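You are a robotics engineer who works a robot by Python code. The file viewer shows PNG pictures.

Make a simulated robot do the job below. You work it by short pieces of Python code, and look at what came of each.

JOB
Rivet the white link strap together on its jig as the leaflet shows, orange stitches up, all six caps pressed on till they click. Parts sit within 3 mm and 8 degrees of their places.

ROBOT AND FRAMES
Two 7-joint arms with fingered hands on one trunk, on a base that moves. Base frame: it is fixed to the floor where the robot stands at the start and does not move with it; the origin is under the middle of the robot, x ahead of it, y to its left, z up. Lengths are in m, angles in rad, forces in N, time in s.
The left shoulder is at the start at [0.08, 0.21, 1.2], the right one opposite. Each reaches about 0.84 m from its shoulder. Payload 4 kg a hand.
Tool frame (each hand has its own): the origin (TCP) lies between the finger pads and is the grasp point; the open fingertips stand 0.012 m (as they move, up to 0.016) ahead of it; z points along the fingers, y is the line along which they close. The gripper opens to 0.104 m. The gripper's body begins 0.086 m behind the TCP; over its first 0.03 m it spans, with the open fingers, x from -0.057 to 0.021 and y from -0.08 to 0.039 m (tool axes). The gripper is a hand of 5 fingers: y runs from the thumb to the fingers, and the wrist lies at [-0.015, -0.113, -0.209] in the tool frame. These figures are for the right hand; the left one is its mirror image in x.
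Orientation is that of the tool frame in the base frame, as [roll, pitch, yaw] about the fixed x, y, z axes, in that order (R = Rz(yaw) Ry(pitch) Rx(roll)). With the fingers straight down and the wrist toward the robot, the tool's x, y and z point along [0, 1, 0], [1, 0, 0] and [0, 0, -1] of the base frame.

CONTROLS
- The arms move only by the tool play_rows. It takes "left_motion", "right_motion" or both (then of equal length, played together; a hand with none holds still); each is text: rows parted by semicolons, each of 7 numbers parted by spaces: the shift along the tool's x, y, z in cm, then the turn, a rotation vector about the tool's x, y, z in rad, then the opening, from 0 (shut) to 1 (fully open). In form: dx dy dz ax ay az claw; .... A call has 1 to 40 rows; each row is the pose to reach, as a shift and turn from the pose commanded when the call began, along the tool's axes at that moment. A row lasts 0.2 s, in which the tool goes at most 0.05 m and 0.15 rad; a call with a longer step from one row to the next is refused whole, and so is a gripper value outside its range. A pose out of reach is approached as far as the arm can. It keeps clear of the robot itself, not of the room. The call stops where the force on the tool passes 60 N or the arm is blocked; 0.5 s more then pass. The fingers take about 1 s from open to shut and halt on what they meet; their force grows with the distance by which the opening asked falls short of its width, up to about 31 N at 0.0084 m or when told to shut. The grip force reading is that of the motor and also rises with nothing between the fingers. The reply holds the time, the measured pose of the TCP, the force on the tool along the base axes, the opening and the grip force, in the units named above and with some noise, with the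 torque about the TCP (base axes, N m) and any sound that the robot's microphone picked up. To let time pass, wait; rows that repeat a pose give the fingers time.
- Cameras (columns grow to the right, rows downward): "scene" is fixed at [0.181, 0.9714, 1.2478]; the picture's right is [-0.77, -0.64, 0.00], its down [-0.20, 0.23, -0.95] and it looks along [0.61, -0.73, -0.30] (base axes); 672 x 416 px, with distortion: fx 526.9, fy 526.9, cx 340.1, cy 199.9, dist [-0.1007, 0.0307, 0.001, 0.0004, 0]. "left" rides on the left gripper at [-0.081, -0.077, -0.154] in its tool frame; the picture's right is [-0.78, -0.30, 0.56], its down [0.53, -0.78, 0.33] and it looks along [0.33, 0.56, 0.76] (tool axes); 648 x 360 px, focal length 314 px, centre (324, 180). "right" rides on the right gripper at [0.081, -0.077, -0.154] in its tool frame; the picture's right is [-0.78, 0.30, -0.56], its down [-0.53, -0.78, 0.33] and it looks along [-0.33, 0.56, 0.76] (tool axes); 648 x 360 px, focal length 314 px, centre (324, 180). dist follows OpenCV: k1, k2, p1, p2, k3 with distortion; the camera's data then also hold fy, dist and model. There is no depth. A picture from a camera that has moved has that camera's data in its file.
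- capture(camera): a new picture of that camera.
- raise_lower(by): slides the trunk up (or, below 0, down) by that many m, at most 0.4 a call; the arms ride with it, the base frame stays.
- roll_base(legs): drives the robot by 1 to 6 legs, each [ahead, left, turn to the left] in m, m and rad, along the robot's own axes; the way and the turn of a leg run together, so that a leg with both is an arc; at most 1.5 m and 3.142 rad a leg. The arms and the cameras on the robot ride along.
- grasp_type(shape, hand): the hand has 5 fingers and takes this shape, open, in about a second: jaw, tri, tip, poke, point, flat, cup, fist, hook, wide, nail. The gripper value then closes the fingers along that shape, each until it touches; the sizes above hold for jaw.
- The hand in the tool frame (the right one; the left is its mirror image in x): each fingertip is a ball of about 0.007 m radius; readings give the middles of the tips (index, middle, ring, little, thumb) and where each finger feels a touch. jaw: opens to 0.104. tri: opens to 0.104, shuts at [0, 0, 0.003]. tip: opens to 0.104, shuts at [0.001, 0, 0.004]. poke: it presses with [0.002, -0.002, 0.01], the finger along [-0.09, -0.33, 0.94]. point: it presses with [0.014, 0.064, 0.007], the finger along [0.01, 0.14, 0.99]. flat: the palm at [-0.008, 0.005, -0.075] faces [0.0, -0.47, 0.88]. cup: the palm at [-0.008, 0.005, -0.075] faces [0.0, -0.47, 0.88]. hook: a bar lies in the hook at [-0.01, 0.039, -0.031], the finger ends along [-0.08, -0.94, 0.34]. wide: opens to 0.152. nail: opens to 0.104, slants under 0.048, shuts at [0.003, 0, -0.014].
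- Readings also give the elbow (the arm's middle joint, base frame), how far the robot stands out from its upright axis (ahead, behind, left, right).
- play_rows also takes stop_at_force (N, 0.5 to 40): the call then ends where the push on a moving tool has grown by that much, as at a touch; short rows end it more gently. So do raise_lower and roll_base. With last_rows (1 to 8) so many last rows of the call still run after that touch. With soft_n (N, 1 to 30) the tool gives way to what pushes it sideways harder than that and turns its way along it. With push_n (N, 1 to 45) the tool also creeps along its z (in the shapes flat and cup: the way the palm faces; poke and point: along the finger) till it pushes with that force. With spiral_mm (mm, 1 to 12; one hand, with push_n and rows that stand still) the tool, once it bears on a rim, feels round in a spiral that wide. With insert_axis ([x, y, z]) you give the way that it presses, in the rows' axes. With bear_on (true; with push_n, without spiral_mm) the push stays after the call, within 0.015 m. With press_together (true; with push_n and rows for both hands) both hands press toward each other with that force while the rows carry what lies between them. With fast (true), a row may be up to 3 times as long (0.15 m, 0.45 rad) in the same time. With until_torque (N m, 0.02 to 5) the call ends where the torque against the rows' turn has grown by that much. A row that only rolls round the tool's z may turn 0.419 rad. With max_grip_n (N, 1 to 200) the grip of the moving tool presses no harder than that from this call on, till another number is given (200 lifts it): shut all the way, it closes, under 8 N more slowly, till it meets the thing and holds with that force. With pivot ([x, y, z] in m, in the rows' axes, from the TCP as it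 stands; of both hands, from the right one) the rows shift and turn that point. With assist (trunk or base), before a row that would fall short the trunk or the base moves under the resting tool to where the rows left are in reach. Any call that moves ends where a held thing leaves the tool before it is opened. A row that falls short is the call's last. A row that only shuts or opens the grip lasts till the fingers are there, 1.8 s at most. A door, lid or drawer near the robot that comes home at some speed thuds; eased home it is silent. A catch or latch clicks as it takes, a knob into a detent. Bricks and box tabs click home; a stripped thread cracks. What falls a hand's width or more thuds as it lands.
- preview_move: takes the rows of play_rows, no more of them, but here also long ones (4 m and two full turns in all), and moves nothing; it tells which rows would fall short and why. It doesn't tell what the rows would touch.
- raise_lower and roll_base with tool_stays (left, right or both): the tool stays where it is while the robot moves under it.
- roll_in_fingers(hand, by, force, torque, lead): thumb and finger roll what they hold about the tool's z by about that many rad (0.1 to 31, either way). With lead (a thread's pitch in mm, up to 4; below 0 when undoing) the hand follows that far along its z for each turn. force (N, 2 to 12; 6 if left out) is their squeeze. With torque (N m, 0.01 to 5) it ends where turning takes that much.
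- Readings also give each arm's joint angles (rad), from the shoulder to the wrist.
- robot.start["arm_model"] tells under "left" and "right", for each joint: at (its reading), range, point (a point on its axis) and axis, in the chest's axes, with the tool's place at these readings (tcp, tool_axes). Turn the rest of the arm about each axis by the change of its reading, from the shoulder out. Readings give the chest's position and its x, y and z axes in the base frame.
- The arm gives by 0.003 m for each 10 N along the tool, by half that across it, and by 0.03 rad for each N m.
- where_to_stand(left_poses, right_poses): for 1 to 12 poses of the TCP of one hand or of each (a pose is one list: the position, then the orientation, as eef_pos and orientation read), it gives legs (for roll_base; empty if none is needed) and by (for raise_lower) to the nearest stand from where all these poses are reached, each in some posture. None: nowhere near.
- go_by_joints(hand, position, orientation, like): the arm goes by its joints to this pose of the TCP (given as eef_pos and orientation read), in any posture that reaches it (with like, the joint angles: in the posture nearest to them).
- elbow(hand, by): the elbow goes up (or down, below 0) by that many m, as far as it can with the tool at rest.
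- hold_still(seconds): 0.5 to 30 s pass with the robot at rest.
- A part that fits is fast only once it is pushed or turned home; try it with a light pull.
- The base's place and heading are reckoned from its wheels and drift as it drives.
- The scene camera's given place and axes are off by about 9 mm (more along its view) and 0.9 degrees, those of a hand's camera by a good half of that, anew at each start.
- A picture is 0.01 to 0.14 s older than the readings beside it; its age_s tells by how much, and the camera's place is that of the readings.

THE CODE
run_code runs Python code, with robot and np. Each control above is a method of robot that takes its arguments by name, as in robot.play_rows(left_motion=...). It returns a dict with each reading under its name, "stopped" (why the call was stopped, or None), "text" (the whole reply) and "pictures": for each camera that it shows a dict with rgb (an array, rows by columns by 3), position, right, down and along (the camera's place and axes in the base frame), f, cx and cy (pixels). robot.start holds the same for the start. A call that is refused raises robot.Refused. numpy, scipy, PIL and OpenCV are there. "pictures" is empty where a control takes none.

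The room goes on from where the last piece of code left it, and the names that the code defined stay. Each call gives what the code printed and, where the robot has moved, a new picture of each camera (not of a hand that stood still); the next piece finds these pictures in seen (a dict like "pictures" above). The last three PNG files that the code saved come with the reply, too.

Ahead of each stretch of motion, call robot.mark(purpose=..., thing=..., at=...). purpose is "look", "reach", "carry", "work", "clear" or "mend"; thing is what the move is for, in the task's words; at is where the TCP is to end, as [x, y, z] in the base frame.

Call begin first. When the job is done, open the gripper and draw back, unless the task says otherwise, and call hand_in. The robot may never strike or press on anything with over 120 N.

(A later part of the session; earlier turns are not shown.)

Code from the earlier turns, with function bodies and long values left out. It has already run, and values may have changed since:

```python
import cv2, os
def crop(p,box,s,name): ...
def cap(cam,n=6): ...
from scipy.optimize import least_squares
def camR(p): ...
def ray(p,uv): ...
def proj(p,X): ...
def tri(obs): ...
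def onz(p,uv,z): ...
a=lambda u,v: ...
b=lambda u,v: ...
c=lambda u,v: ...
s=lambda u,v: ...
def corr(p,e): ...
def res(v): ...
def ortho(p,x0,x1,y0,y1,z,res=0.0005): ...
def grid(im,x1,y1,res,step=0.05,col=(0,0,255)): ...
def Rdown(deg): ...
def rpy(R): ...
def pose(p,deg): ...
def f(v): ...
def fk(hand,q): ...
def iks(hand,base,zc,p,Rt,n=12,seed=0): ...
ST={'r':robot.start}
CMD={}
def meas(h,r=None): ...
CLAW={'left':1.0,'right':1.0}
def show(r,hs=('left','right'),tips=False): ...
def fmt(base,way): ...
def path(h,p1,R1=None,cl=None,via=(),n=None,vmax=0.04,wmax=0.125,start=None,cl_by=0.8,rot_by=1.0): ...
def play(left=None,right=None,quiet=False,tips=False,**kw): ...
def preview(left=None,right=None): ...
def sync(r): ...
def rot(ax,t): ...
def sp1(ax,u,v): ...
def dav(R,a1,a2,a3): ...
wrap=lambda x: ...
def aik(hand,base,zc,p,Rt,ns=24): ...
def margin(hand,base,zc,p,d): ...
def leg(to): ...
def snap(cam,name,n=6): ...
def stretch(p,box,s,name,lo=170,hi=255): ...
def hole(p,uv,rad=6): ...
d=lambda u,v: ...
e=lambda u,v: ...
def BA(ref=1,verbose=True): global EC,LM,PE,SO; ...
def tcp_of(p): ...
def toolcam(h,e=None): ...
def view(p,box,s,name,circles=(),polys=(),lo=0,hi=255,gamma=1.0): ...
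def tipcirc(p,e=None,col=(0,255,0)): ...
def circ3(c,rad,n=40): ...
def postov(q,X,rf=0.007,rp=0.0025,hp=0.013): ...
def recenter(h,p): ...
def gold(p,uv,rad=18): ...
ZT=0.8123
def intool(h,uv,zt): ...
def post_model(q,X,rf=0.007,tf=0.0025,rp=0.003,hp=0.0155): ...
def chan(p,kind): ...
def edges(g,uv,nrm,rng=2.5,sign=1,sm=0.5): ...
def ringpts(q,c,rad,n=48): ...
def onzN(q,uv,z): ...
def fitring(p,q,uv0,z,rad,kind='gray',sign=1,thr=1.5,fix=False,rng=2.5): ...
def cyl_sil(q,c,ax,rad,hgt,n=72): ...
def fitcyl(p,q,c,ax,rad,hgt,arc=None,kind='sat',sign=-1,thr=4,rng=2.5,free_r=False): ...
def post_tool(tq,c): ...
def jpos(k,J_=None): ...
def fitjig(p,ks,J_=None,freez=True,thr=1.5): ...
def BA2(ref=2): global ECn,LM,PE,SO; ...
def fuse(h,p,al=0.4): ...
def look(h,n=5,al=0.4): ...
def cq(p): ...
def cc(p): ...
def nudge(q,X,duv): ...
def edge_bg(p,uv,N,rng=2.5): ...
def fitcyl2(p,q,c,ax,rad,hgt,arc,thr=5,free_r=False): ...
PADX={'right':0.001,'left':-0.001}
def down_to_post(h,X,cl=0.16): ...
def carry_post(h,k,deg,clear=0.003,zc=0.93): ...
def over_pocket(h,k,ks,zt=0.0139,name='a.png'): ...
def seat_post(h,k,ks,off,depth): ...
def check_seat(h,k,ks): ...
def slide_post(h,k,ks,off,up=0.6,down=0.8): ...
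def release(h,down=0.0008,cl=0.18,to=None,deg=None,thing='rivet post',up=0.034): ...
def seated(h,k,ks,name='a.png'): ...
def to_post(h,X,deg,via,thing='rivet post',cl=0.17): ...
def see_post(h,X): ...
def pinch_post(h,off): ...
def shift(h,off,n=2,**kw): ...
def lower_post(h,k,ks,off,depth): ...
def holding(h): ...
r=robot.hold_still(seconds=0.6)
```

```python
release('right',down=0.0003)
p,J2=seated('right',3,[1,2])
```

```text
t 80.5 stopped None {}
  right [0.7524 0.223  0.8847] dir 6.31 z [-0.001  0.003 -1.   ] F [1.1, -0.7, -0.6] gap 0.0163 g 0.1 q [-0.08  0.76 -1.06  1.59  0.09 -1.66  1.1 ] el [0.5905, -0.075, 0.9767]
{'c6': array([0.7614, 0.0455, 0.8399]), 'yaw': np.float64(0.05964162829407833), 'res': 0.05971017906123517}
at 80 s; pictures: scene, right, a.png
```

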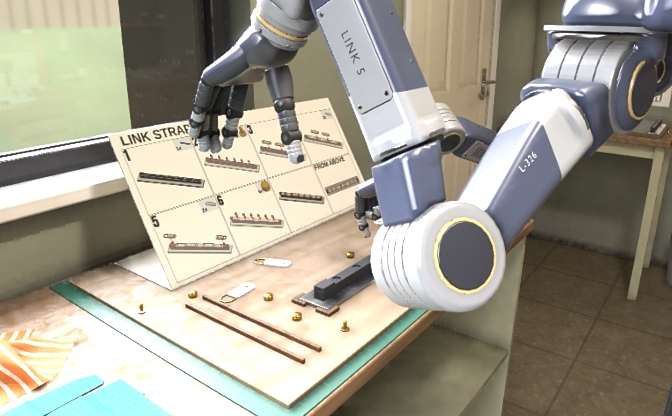

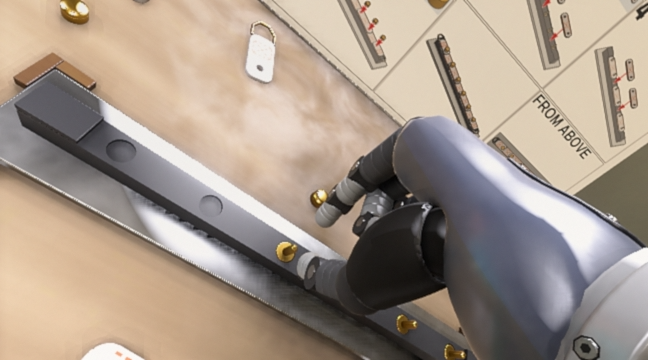

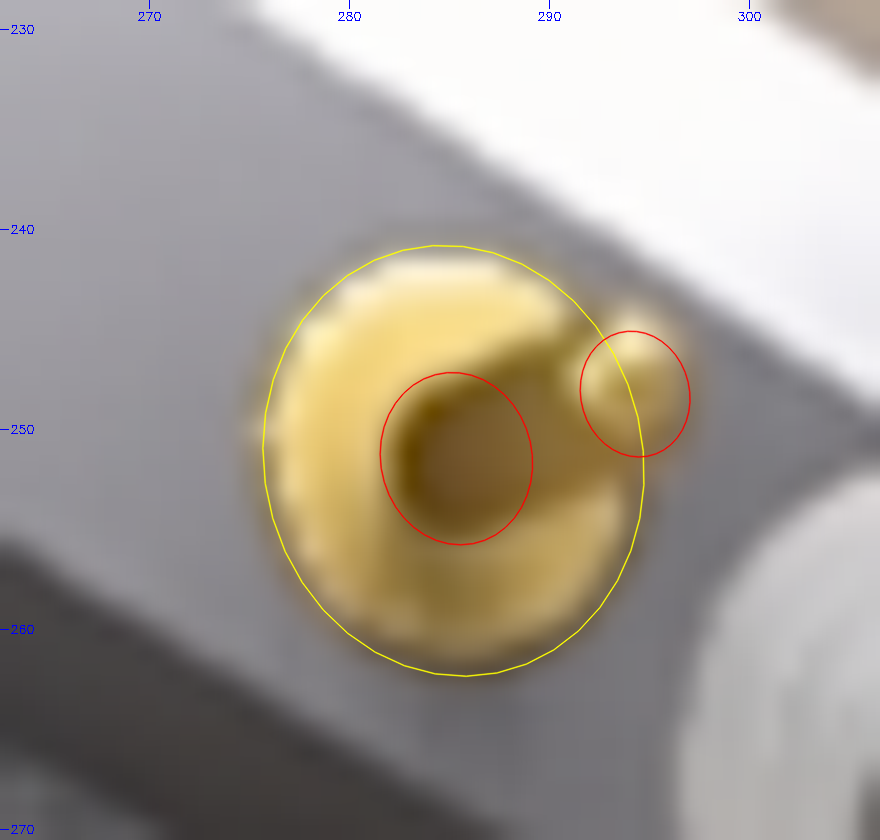

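```python
robot.mark(purpose='reach',thing='rivet post (far left)',at=[0.945,0.609,0.826])
ST['r']=robot.grasp_type(shape='tip',hand='left'); CLAW['left']=1.0
ST['r']=robot.grasp_type(shape='nail',hand='right'); CLAW['right']=1.0
XD=np.array([LM['postD'][0]-0.001,LM['postD'][1],ZT]); Rl=Rdown(22); hv=XD+[0,0,0.042]-Rl[:,0]*PADX['left']
c3=(LM['l3h1']+LM['l3h2'])/2; d3=LM['l3h2']-LM['l3h1']; a3=np.degrees(np.arctan2(d3[1],d3[0]))+90; print(c3,a3)
hr=np.array([c3[0],c3[1],0.862])
wl=path('left',hv,Rl,0.17,via=[hv+[-0.06,0,0.10],hv+[0,0,0.04]],n=15); wr=path('right',hr,Rdown(a3),0.37,via=[[0.74,0.1,0.93],hr+[0,0,0.05]],n=15)
print(preview(left=wl,right=wr)[:200])
r=play(left=wl+wl[-1:],right=wr+wr[-1:],tips=True)
p,XD=see_post('left',XD)
pr=look('right'); view(pr,(220,150,400,330),6,'a.png',circles=tipcirc(pr),gamma=0.7)
view(p,(290,180,390,300),8,'c.png',circles=tipcirc(p),gamma=0.7)
```

```text
[ 0.7118 -0.1551  0.8143] 28.53515348959006
every row is in reach
left fingertips at the last pose, as now bent (base frame): [[0.997, 0.632, 0.853], [0.936, 0.617, 0.902], [0.927, 0.63, 0.91], [0.922, 0.641, 0.916], [0.888, 0.588, 0.853]]
righ
t 86.5 stopped None {}
  left [0.9425 0.61   0.8545] dir 21.90 z [-0.005 -0.001 -1.   ] F [0.3, 0.4, -0.1] gap 0.0177 g 0.0 q [ 0.72  1.09 -0.92  0.72  0.67 -0.94  0.18] el [0.5383, 0.5269, 1.0493]
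    [[0.0005, 0.0158, 0.0044], [0.0095, -0.0038, -0.0468], [0.0255, -0.0065, -0.0547], [0.0358, -0.0082, -0.0615], [-0.0007, -0.0177, 0.0037]]
  right [ 0.7118 -0.155   0.8629] dir 28.14 z [ 0.004  0.007 -1.   ] F [-0.6, -0.6, 0.1] gap 0.0394 g 0.0 q [ 1.64  0.3  -1.19  1.98  0.74 -1.56 -0.63] el [0.3705, -0.1685, 0.9082]
    [[0.0019, 0.0265, -0.0136], [-0.0092, -0.0052, -0.047], [-0.025, -0.0062, -0.0552], [-0.0361, -0.0082, -0.0625], [0.0021, -0.0283, -0.0148]]
(array([0.9434, 0.6075, 0.8123]), np.float64(0.00698420172246321), 48, 0.12428946948447461) [-1.2579 -1.3515  0.    ]
at 86 s; pictures: scene, right, left, b.png, a.png, c.png
```

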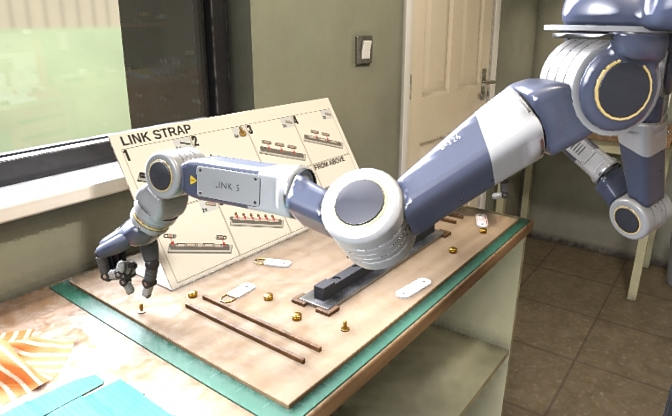

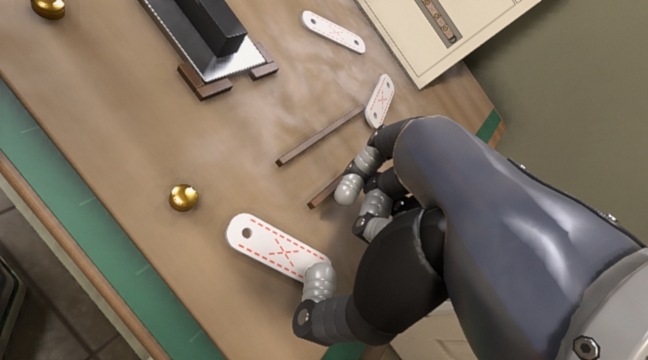

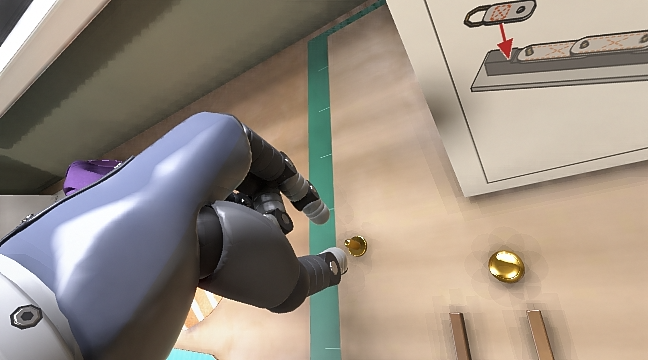

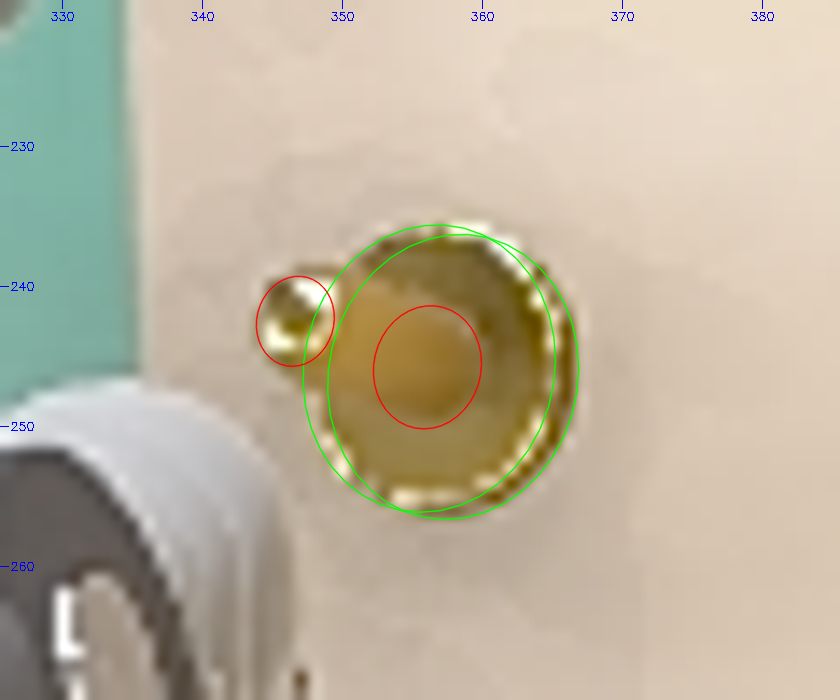

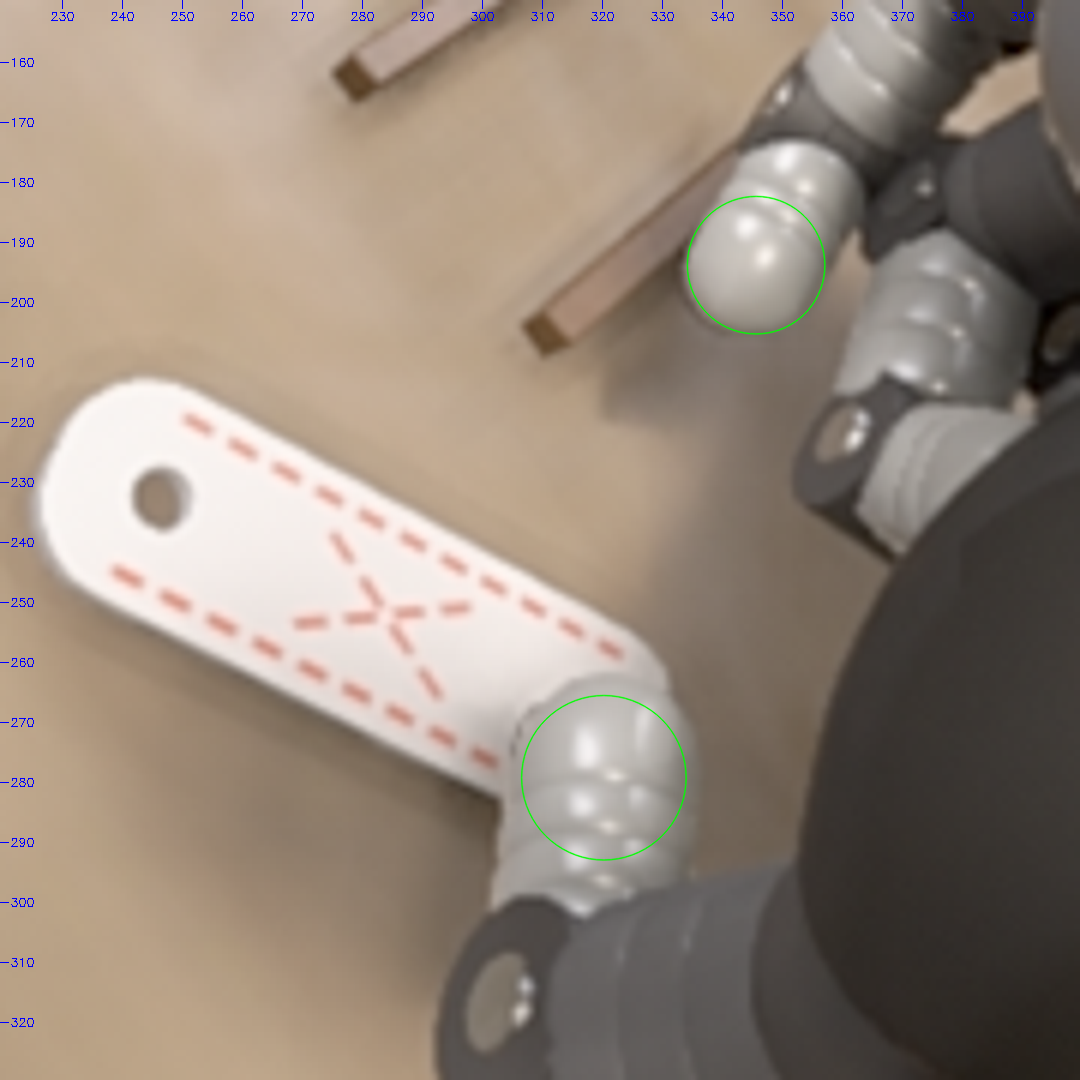

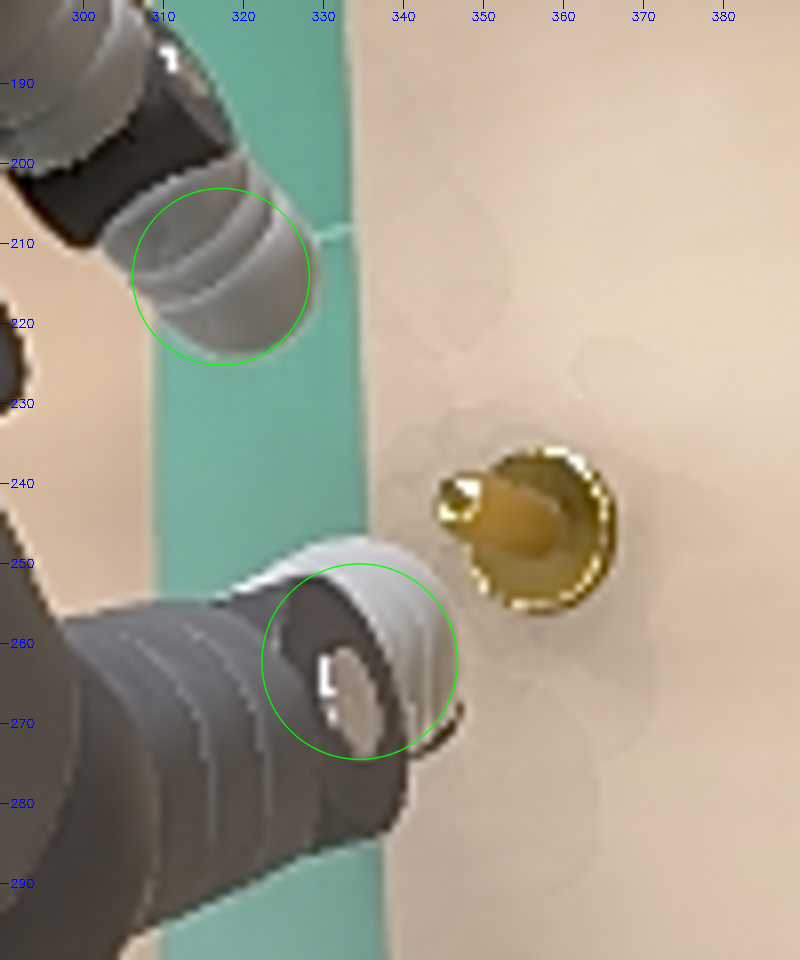

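```python
p,XD2=down_to_post('left',XD)
```

```text
t 87.6 stopped None {}
  left [0.9411 0.6089 0.8278] dir 21.90 z [-0.005 -0.001 -1.   ] F [-0.5, -0.3, 0.5] gap 0.0188 g 0.0 q [ 0.71  1.06 -0.92  0.67  0.66 -0.88  0.17] el [0.5335, 0.519, 1.0398]
post in tool [-0.0023  0.0006  0.0142] (32, 0.1264054519456077)
at 88 s; pictures: scene, left, a.png
```

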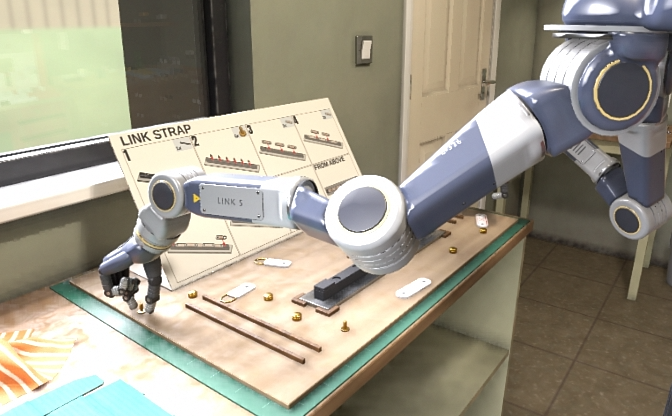

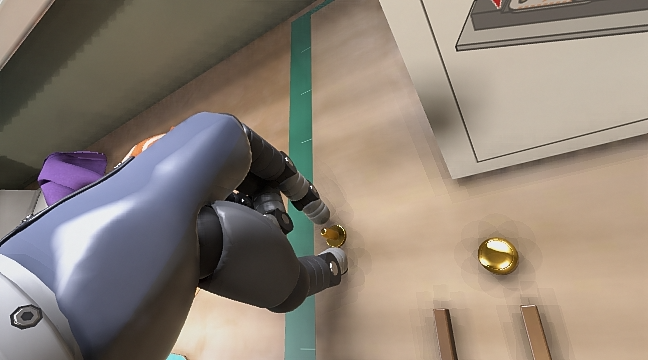

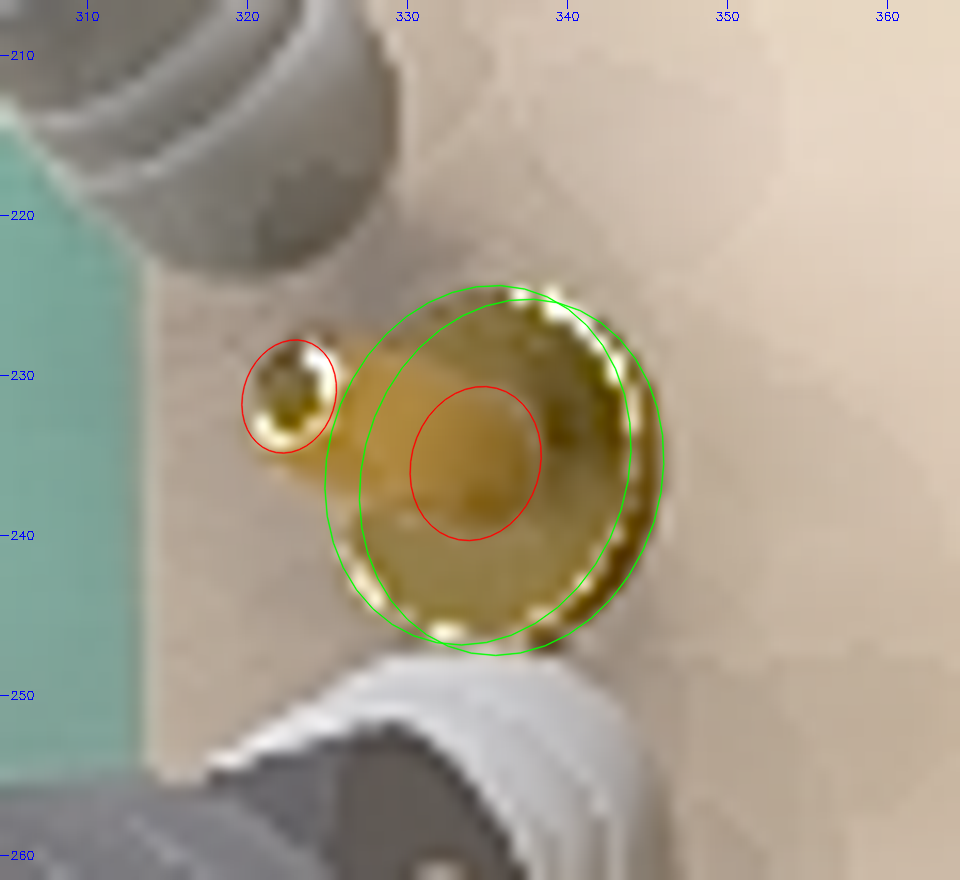

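```python
JIG={'c6':np.array([0.7615,0.0456,0.8395]),'yaw':0.0575}
p=pinch_post('left',(-1.1,0.6,0.7)); os.replace('a.png','c.png')
if holding('left'):
    carry_post('left',1,2,clear=0.004,zc=0.915)
    p=look('left'); q=cc(p); P0,Rt=CMD['left']
    o=fitring(p,q,proj(q,jpos(2))[0],0.8395,0.0075,rng=5); print(o,jpos(2))
    view(p,(310,210,362,260),19,'a.png',gamma=0.7); crop(p,(280,0,648,300),3.3,'b.png')
```

```text
t 89.4 stopped None {'left_touch': [[-0.0003, 0.0027, 0.0028], None, None, None, [0.0008, -0.0032, 0.003]]}
  left [0.9428 0.6075 0.8274] dir 21.90 z [-0.003 -0.    -1.   ] F [0.0, -0.3, -0.5] gap 0.0111 g 3.8 q [ 0.7   1.06 -0.92  0.67  0.66 -0.87  0.17] el [0.5358, 0.5165, 1.0376]
    [[-0.001, 0.0083, 0.0034], [0.0091, -0.0034, -0.0531], [0.0255, -0.006, -0.0625], [0.0361, -0.0071, -0.0673], [0.0004, -0.0078, 0.0022]]
t 93.7 stopped None {'left_touch': [[0.0, 0.003, 0.0029], None, None, None, [-0.0002, -0.0032, 0.0021]]}
  left [0.7435 0.3473 0.8559] dir 2.19 z [ 0.006 -0.004 -1.   ] F [-0.4, -0.8, -0.9] gap 0.0108 g 4.1 q [ 1.22  0.46 -1.44  1.97  0.26 -1.38  0.37] el [0.3784, 0.4624, 0.9279]
    [[-0.001, 0.0083, 0.0034], [0.0092, -0.0035, -0.0552], [0.0255, -0.006, -0.0625], [0.0366, -0.006, -0.0673], [-0.0011, -0.0091, 0.0015]]
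(array([0.7465, 0.2845, 0.8395]), np.float64(0.007547156528250669), 48, 0.07046026280222492) [0.7477 0.2852 0.8395]
at 94 s; pictures: scene, left, c.png, a.png, b.png
```

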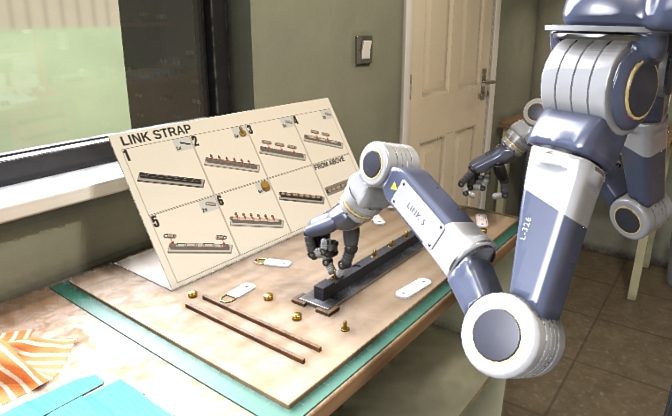

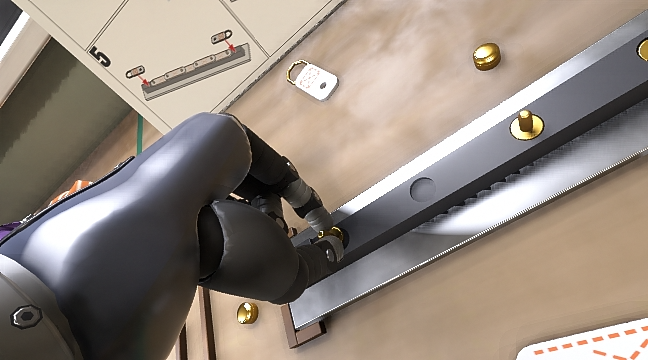

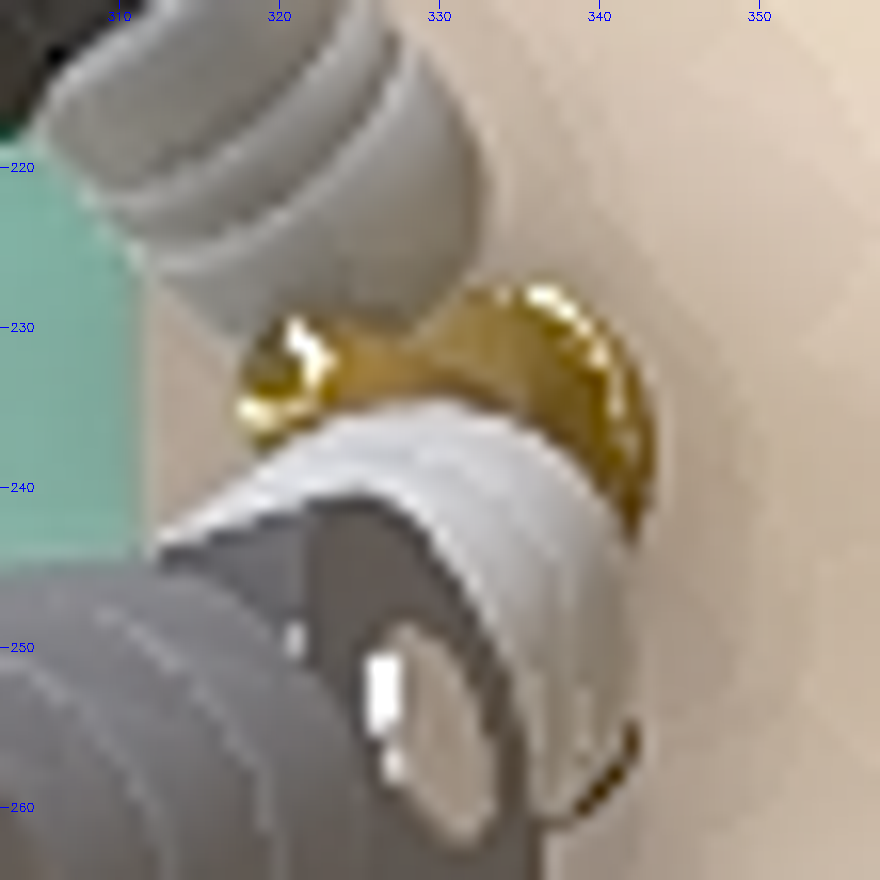

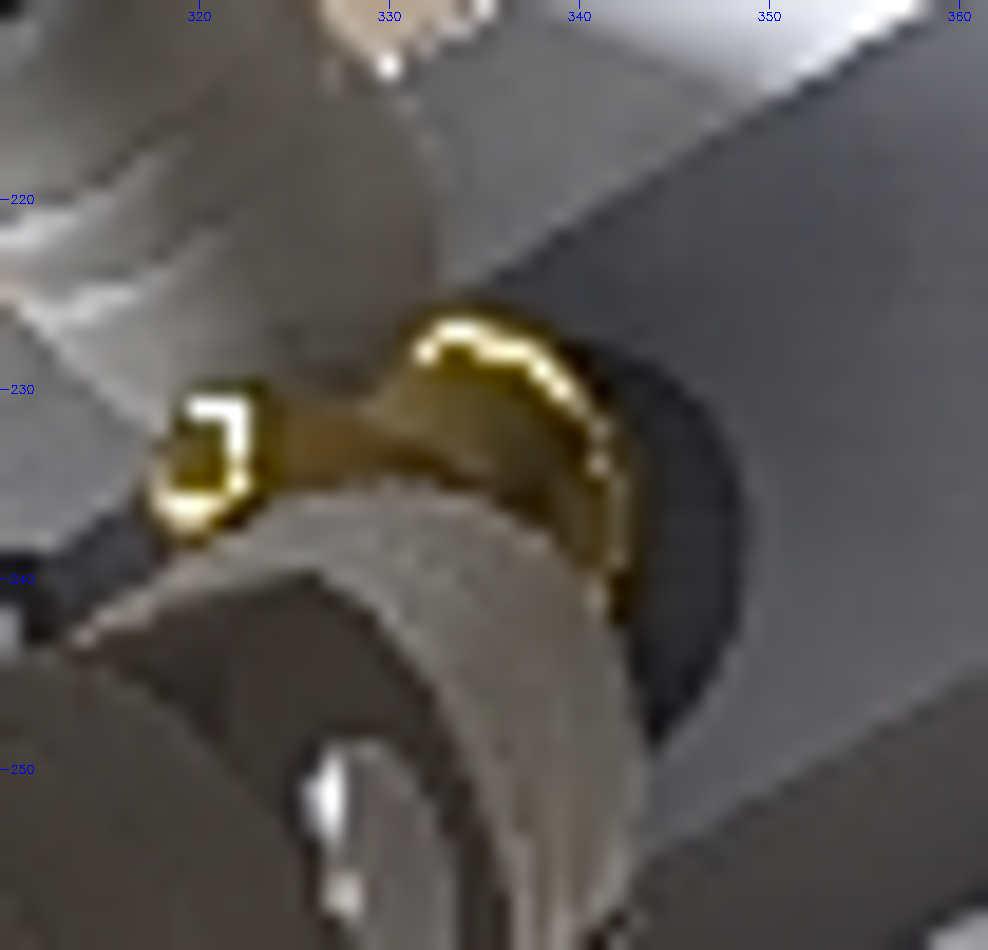

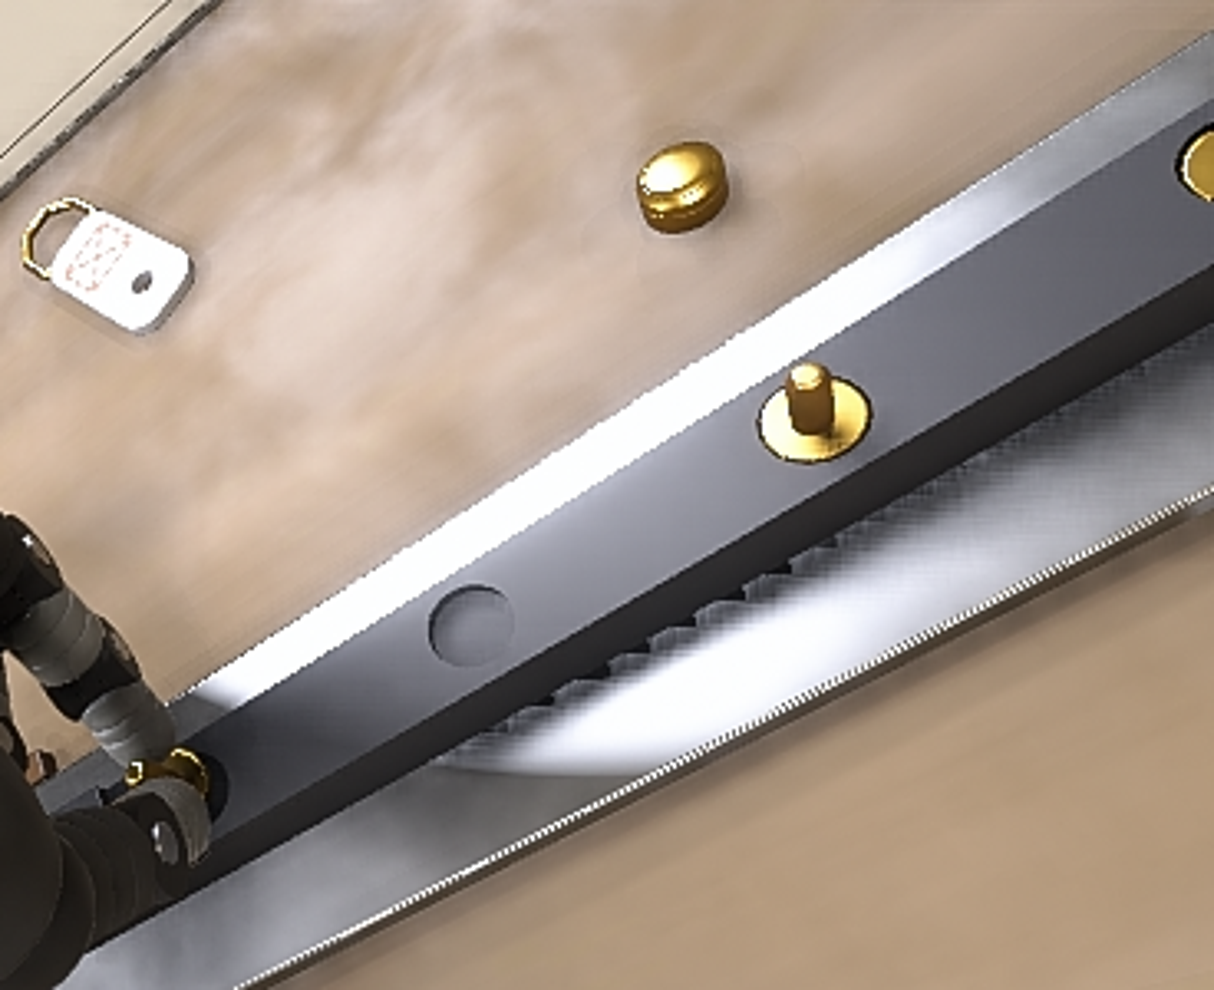

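```python
def flange_from(h,uedge,vtop,zt):
    tq=toolcam(h)
    def f(v):
        uv=cyl_sil(tq,np.array([v[0]*1e-3,v[1]*1e-3,zt]),[0,0,-1],0.007,0.0025)[0]
        return [(uv[:,0].min() if h=='right' else uv[:,0].max())-uedge,uv[:,1].min()-vtop]
    v=least_squares(f,[0.5,0.5]).x*1e-3; c=np.array([v[0],v[1],zt]); return c,proj(tq,c-[0,0,0.0155])[0]
def pocket_tool(p,k,ks):
    J2=fitjig(p,ks); P0,Rt=p['cmd']; return J2,Rt.T@(jpos(k,J2)-P0)
J2,pk=pocket_tool(p,1,[2,3]); print(J2,pk)
J3,pk3=pocket_tool(p,1,[1,2,3]); print(J3,pk3)
print(flange_from('left',343.2,225.6,0.0147))
view(p,(310,210,362,260),19,'a.png',polys=[(proj(q,circ3(jpos(1,J2),0.0075)),(255,255,0))],gamma=0.6)
```

```text
{'c6': array([0.7589, 0.0448, 0.8396]), 'yaw': np.float64(0.0519202179494259), 'res': 0.07116574206950804} [-0.0019 -0.0008  0.0171]
{'c6': array([0.7587, 0.0448, 0.8398]), 'yaw': np.float64(0.05119281573971438), 'res': 0.07302528346468662} [-0.0018 -0.0008  0.0169]
(array([-0.    ,  0.001 ,  0.0147]), array([319.8089, 232.5076]))
at 94 s; pictures: a.png
```

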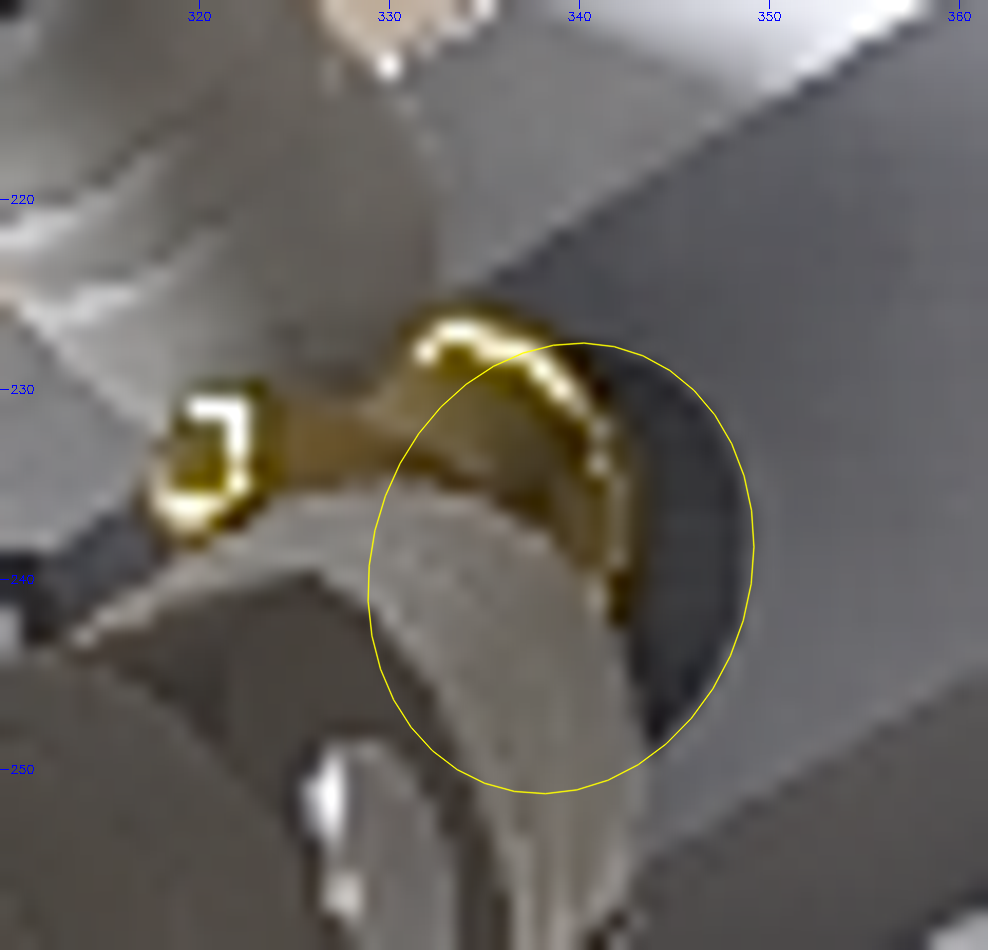

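```python
shift('left',(-1.5,-1.5,1.2),n=1)
p=check_seat('left',1,[2,3])
```

```text
t 94.4 stopped None {'left_touch': [[-0.0003, 0.0033, 0.0019], None, None, None, [-0.0008, -0.0033, 0.0022]]}
  left [0.7447 0.3458 0.8536] dir 2.19 z [ 0.006 -0.004 -1.   ] F [-0.1, 0.2, 0.4] gap 0.0118 g 4.0 q [ 1.22  0.45 -1.44  1.97  0.26 -1.37  0.37] el [0.3793, 0.458, 0.9263]
pocket in tool [-0.0006 -0.0001  0.0165]
at 94 s; pictures: scene, a.png
```

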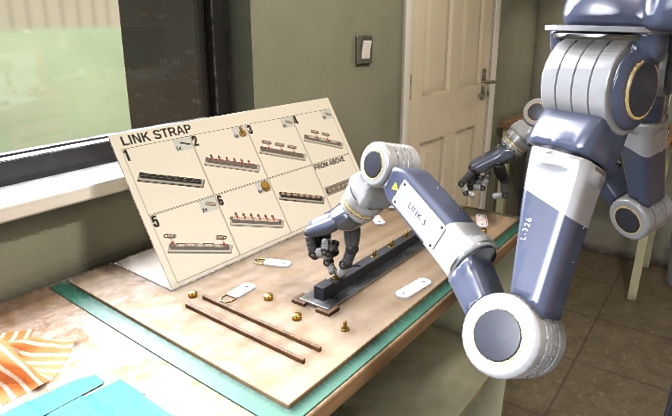

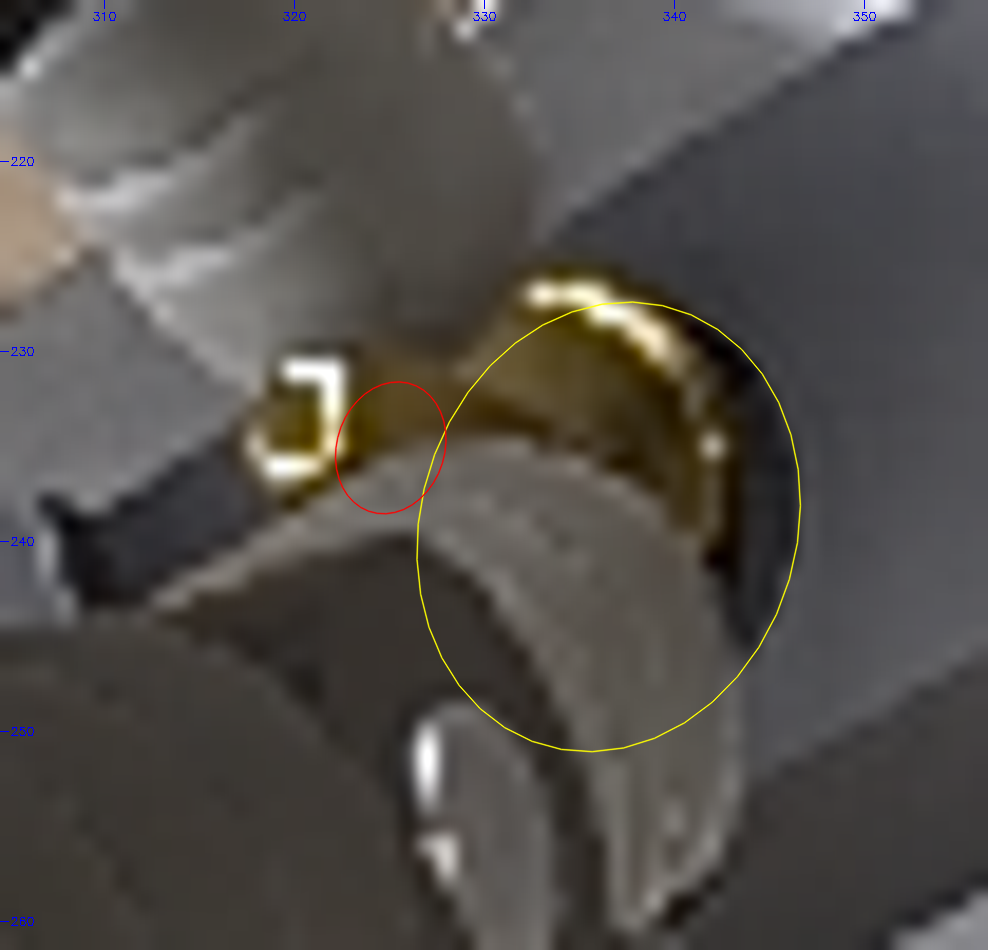

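```python
shift('left',(-0.5,-1.0,0.9),n=1)
p=check_seat('left',1,[2,3])
```

```text
t 94.8 stopped None {'left_touch': [[0.0004, 0.003, 0.0008], None, None, None, [-0.0006, -0.0025, 0.0019]]}
  left [0.7431 0.345  0.8535] dir 2.19 z [ 0.006 -0.004 -1.   ] F [-0.1, -0.2, 0.1] gap 0.0118 g 4.4 q [ 1.23  0.45 -1.45  1.97  0.25 -1.37  0.37] el [0.3776, 0.4573, 0.9275]
pocket in tool [-0.0001  0.0006  0.0159]
at 95 s; pictures: scene, a.png
```

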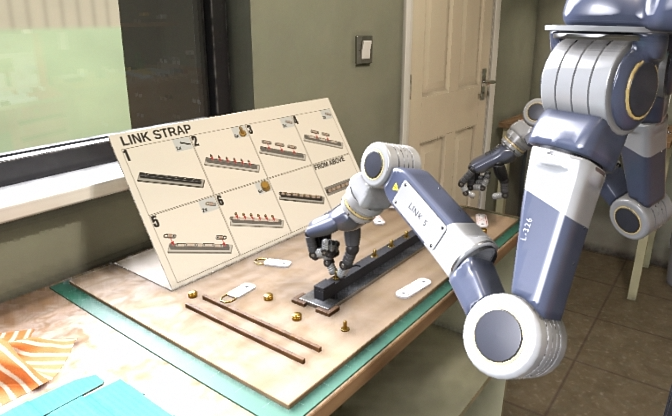

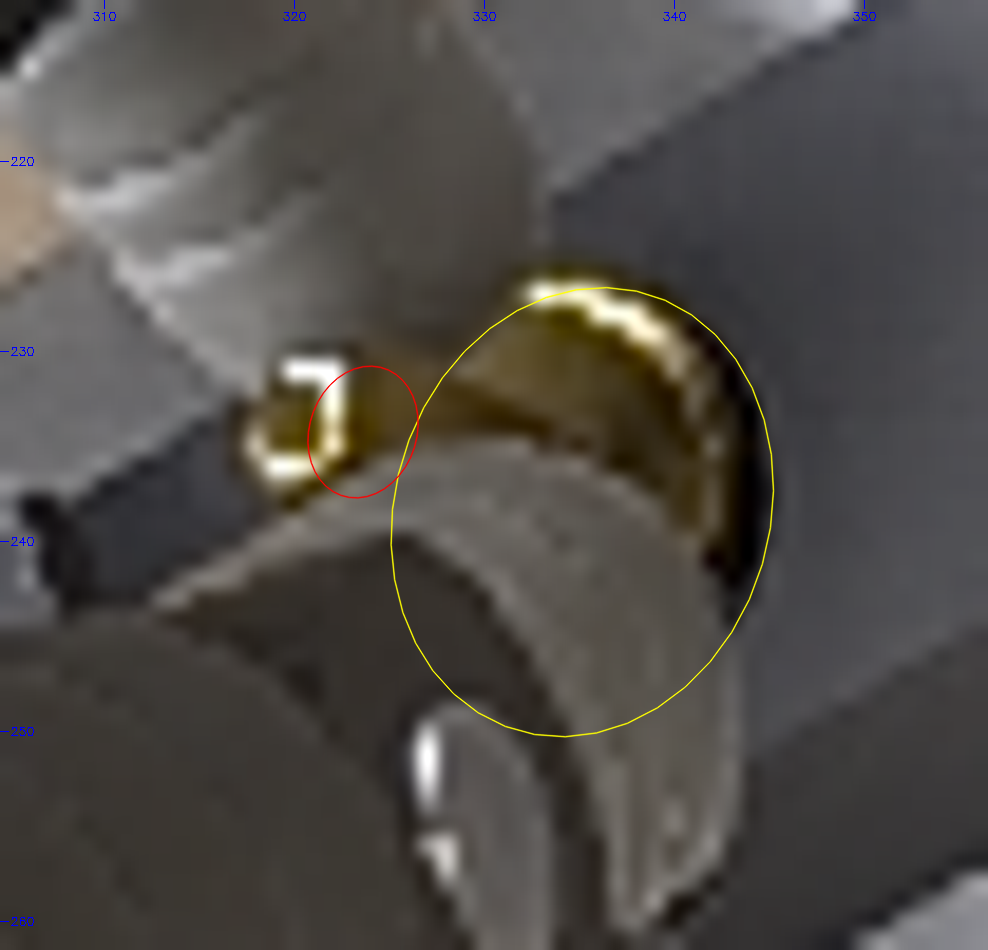

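```python
p=lower_post('left',1,[2,3],(0,-0.3),3.4)
```

```text
t 96.0 stopped None {'left_touch': [[-0.0003, 0.0034, 0.0036], None, None, None, [-0.0005, -0.0017, 0.0025]]}
  left [0.7419 0.3442 0.8517] dir 2.19 z [ 0.006 -0.004 -1.   ] F [0.5, -1.4, -0.9] gap 0.0106 g 3.4 q [ 1.24  0.44 -1.46  1.97  0.24 -1.37  0.36] el [0.3765, 0.4573, 0.9251]
pocket in tool [0.0009 0.0017 0.0133]
at 96 s; pictures: scene, a.png
```

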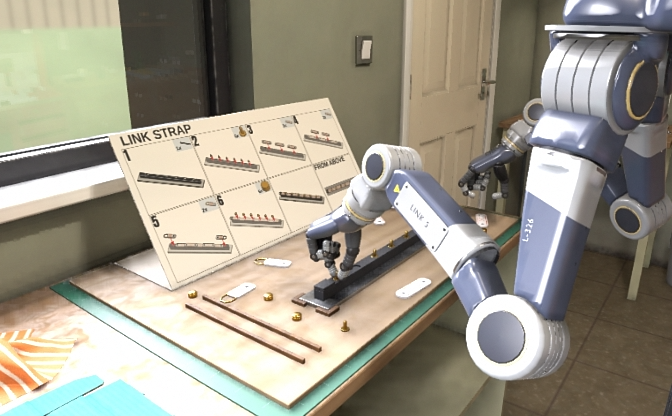

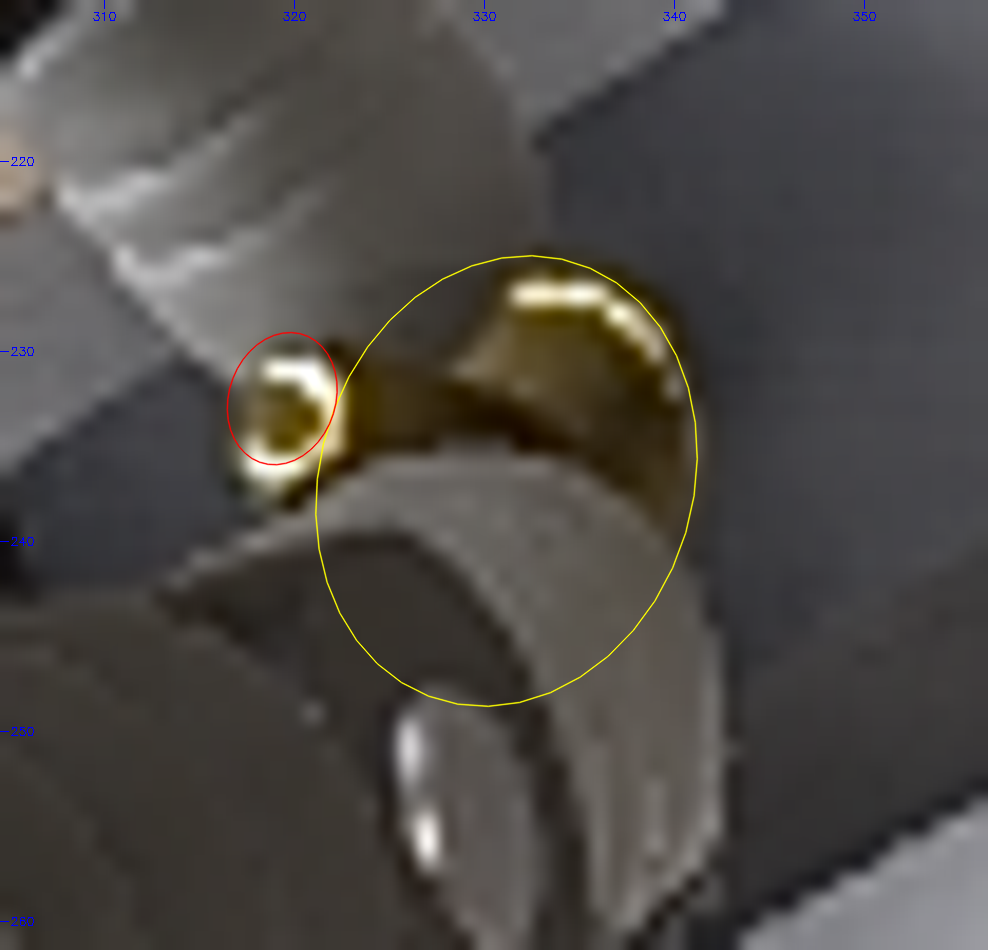

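```python
def release(h,down=0.0008,cl=0.18,off=(0,0),thing='rivet post',up=0.034):
    P0,Rt=CMD[h]; p1=P0-[0,0,down]+Rt@np.array([off[0],off[1],0])*1e-3
    robot.mark(purpose='clear',thing=thing,at=[float(v) for v in p1+[0,0,up]])
    w=[(p1,Rt,CLAW[h]),(p1,Rt,(cl+CLAW[h])/2+0.02),(p1+[0,0,0.002],Rt,cl),(p1+[0,0,0.011],Rt,cl),(p1+[0,0,0.024],Rt,cl),(p1+[0,0,up],Rt,cl)]
    return play(**{h:w})
release('left',down=0.0004,off=(0.4,0.5))
p,J2=seated('left',1,[2,3])
```

```text
t 97.7 stopped None {}
  left [0.7407 0.3445 0.8835] dir 2.19 z [ 0.006 -0.004 -1.   ] F [0.3, 0.1, 0.4] gap 0.0179 g 0.2 q [ 1.14  0.52 -1.37  2.02  0.31 -1.47  0.42] el [0.3956, 0.4729, 0.9401]
{'c6': array([0.761 , 0.0458, 0.8392]), 'yaw': np.float64(0.053577405023499225), 'res': 0.11482248139649524}
at 98 s; pictures: scene, left, a.png
```

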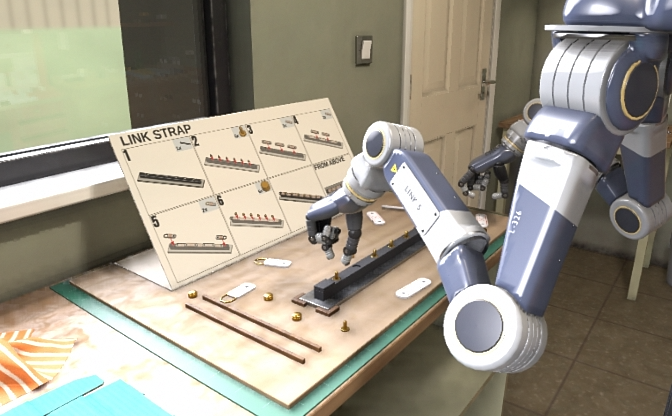

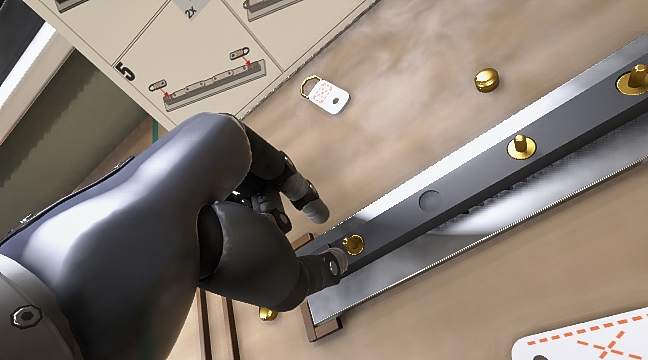

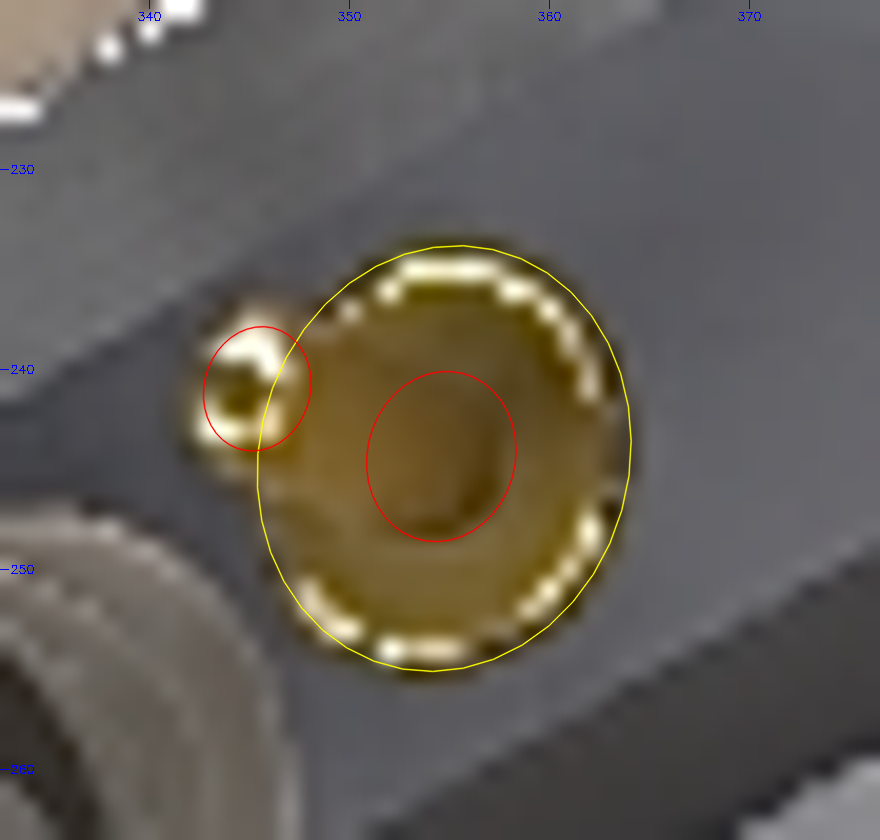

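```python
XC=np.array([0.6553,0.428,ZT])
p,XC1=to_post('left',XC,2,[])
if np.linalg.norm(XC1-XC)<0.004: p,XC2=down_to_post('left',XC1)
```

```text
t 99.4 stopped None {}
  left [0.6568 0.4296 0.8527] dir 2.19 z [-0.001  0.004 -1.   ] F [1.2, 0.7, 0.1] gap 0.0183 g 0.2 q [ 1.86  0.88 -1.94  2.15  0.57 -1.09  0.4 ] el [0.2649, 0.5443, 1.0107]
(array([0.6553, 0.4282, 0.8123]), np.float64(0.007241010059277365), 48, 0.1526690532646269) [0.0026 0.2452 0.    ]
t 100.6 stopped None {}
  left [0.6543 0.4284 0.8264] dir 2.19 z [-0.001  0.004 -1.   ] F [-0.4, 0.0, 0.2] gap 0.0171 g 0.0 q [ 1.83  0.96 -2.05  2.1   0.51 -0.96  0.52] el [0.2625, 0.5618, 1.0347]
post in tool [-0.0015  0.0001  0.0138] (32, 0.10666073193879949)
at 101 s; pictures: scene, left, b.png, a.png
```

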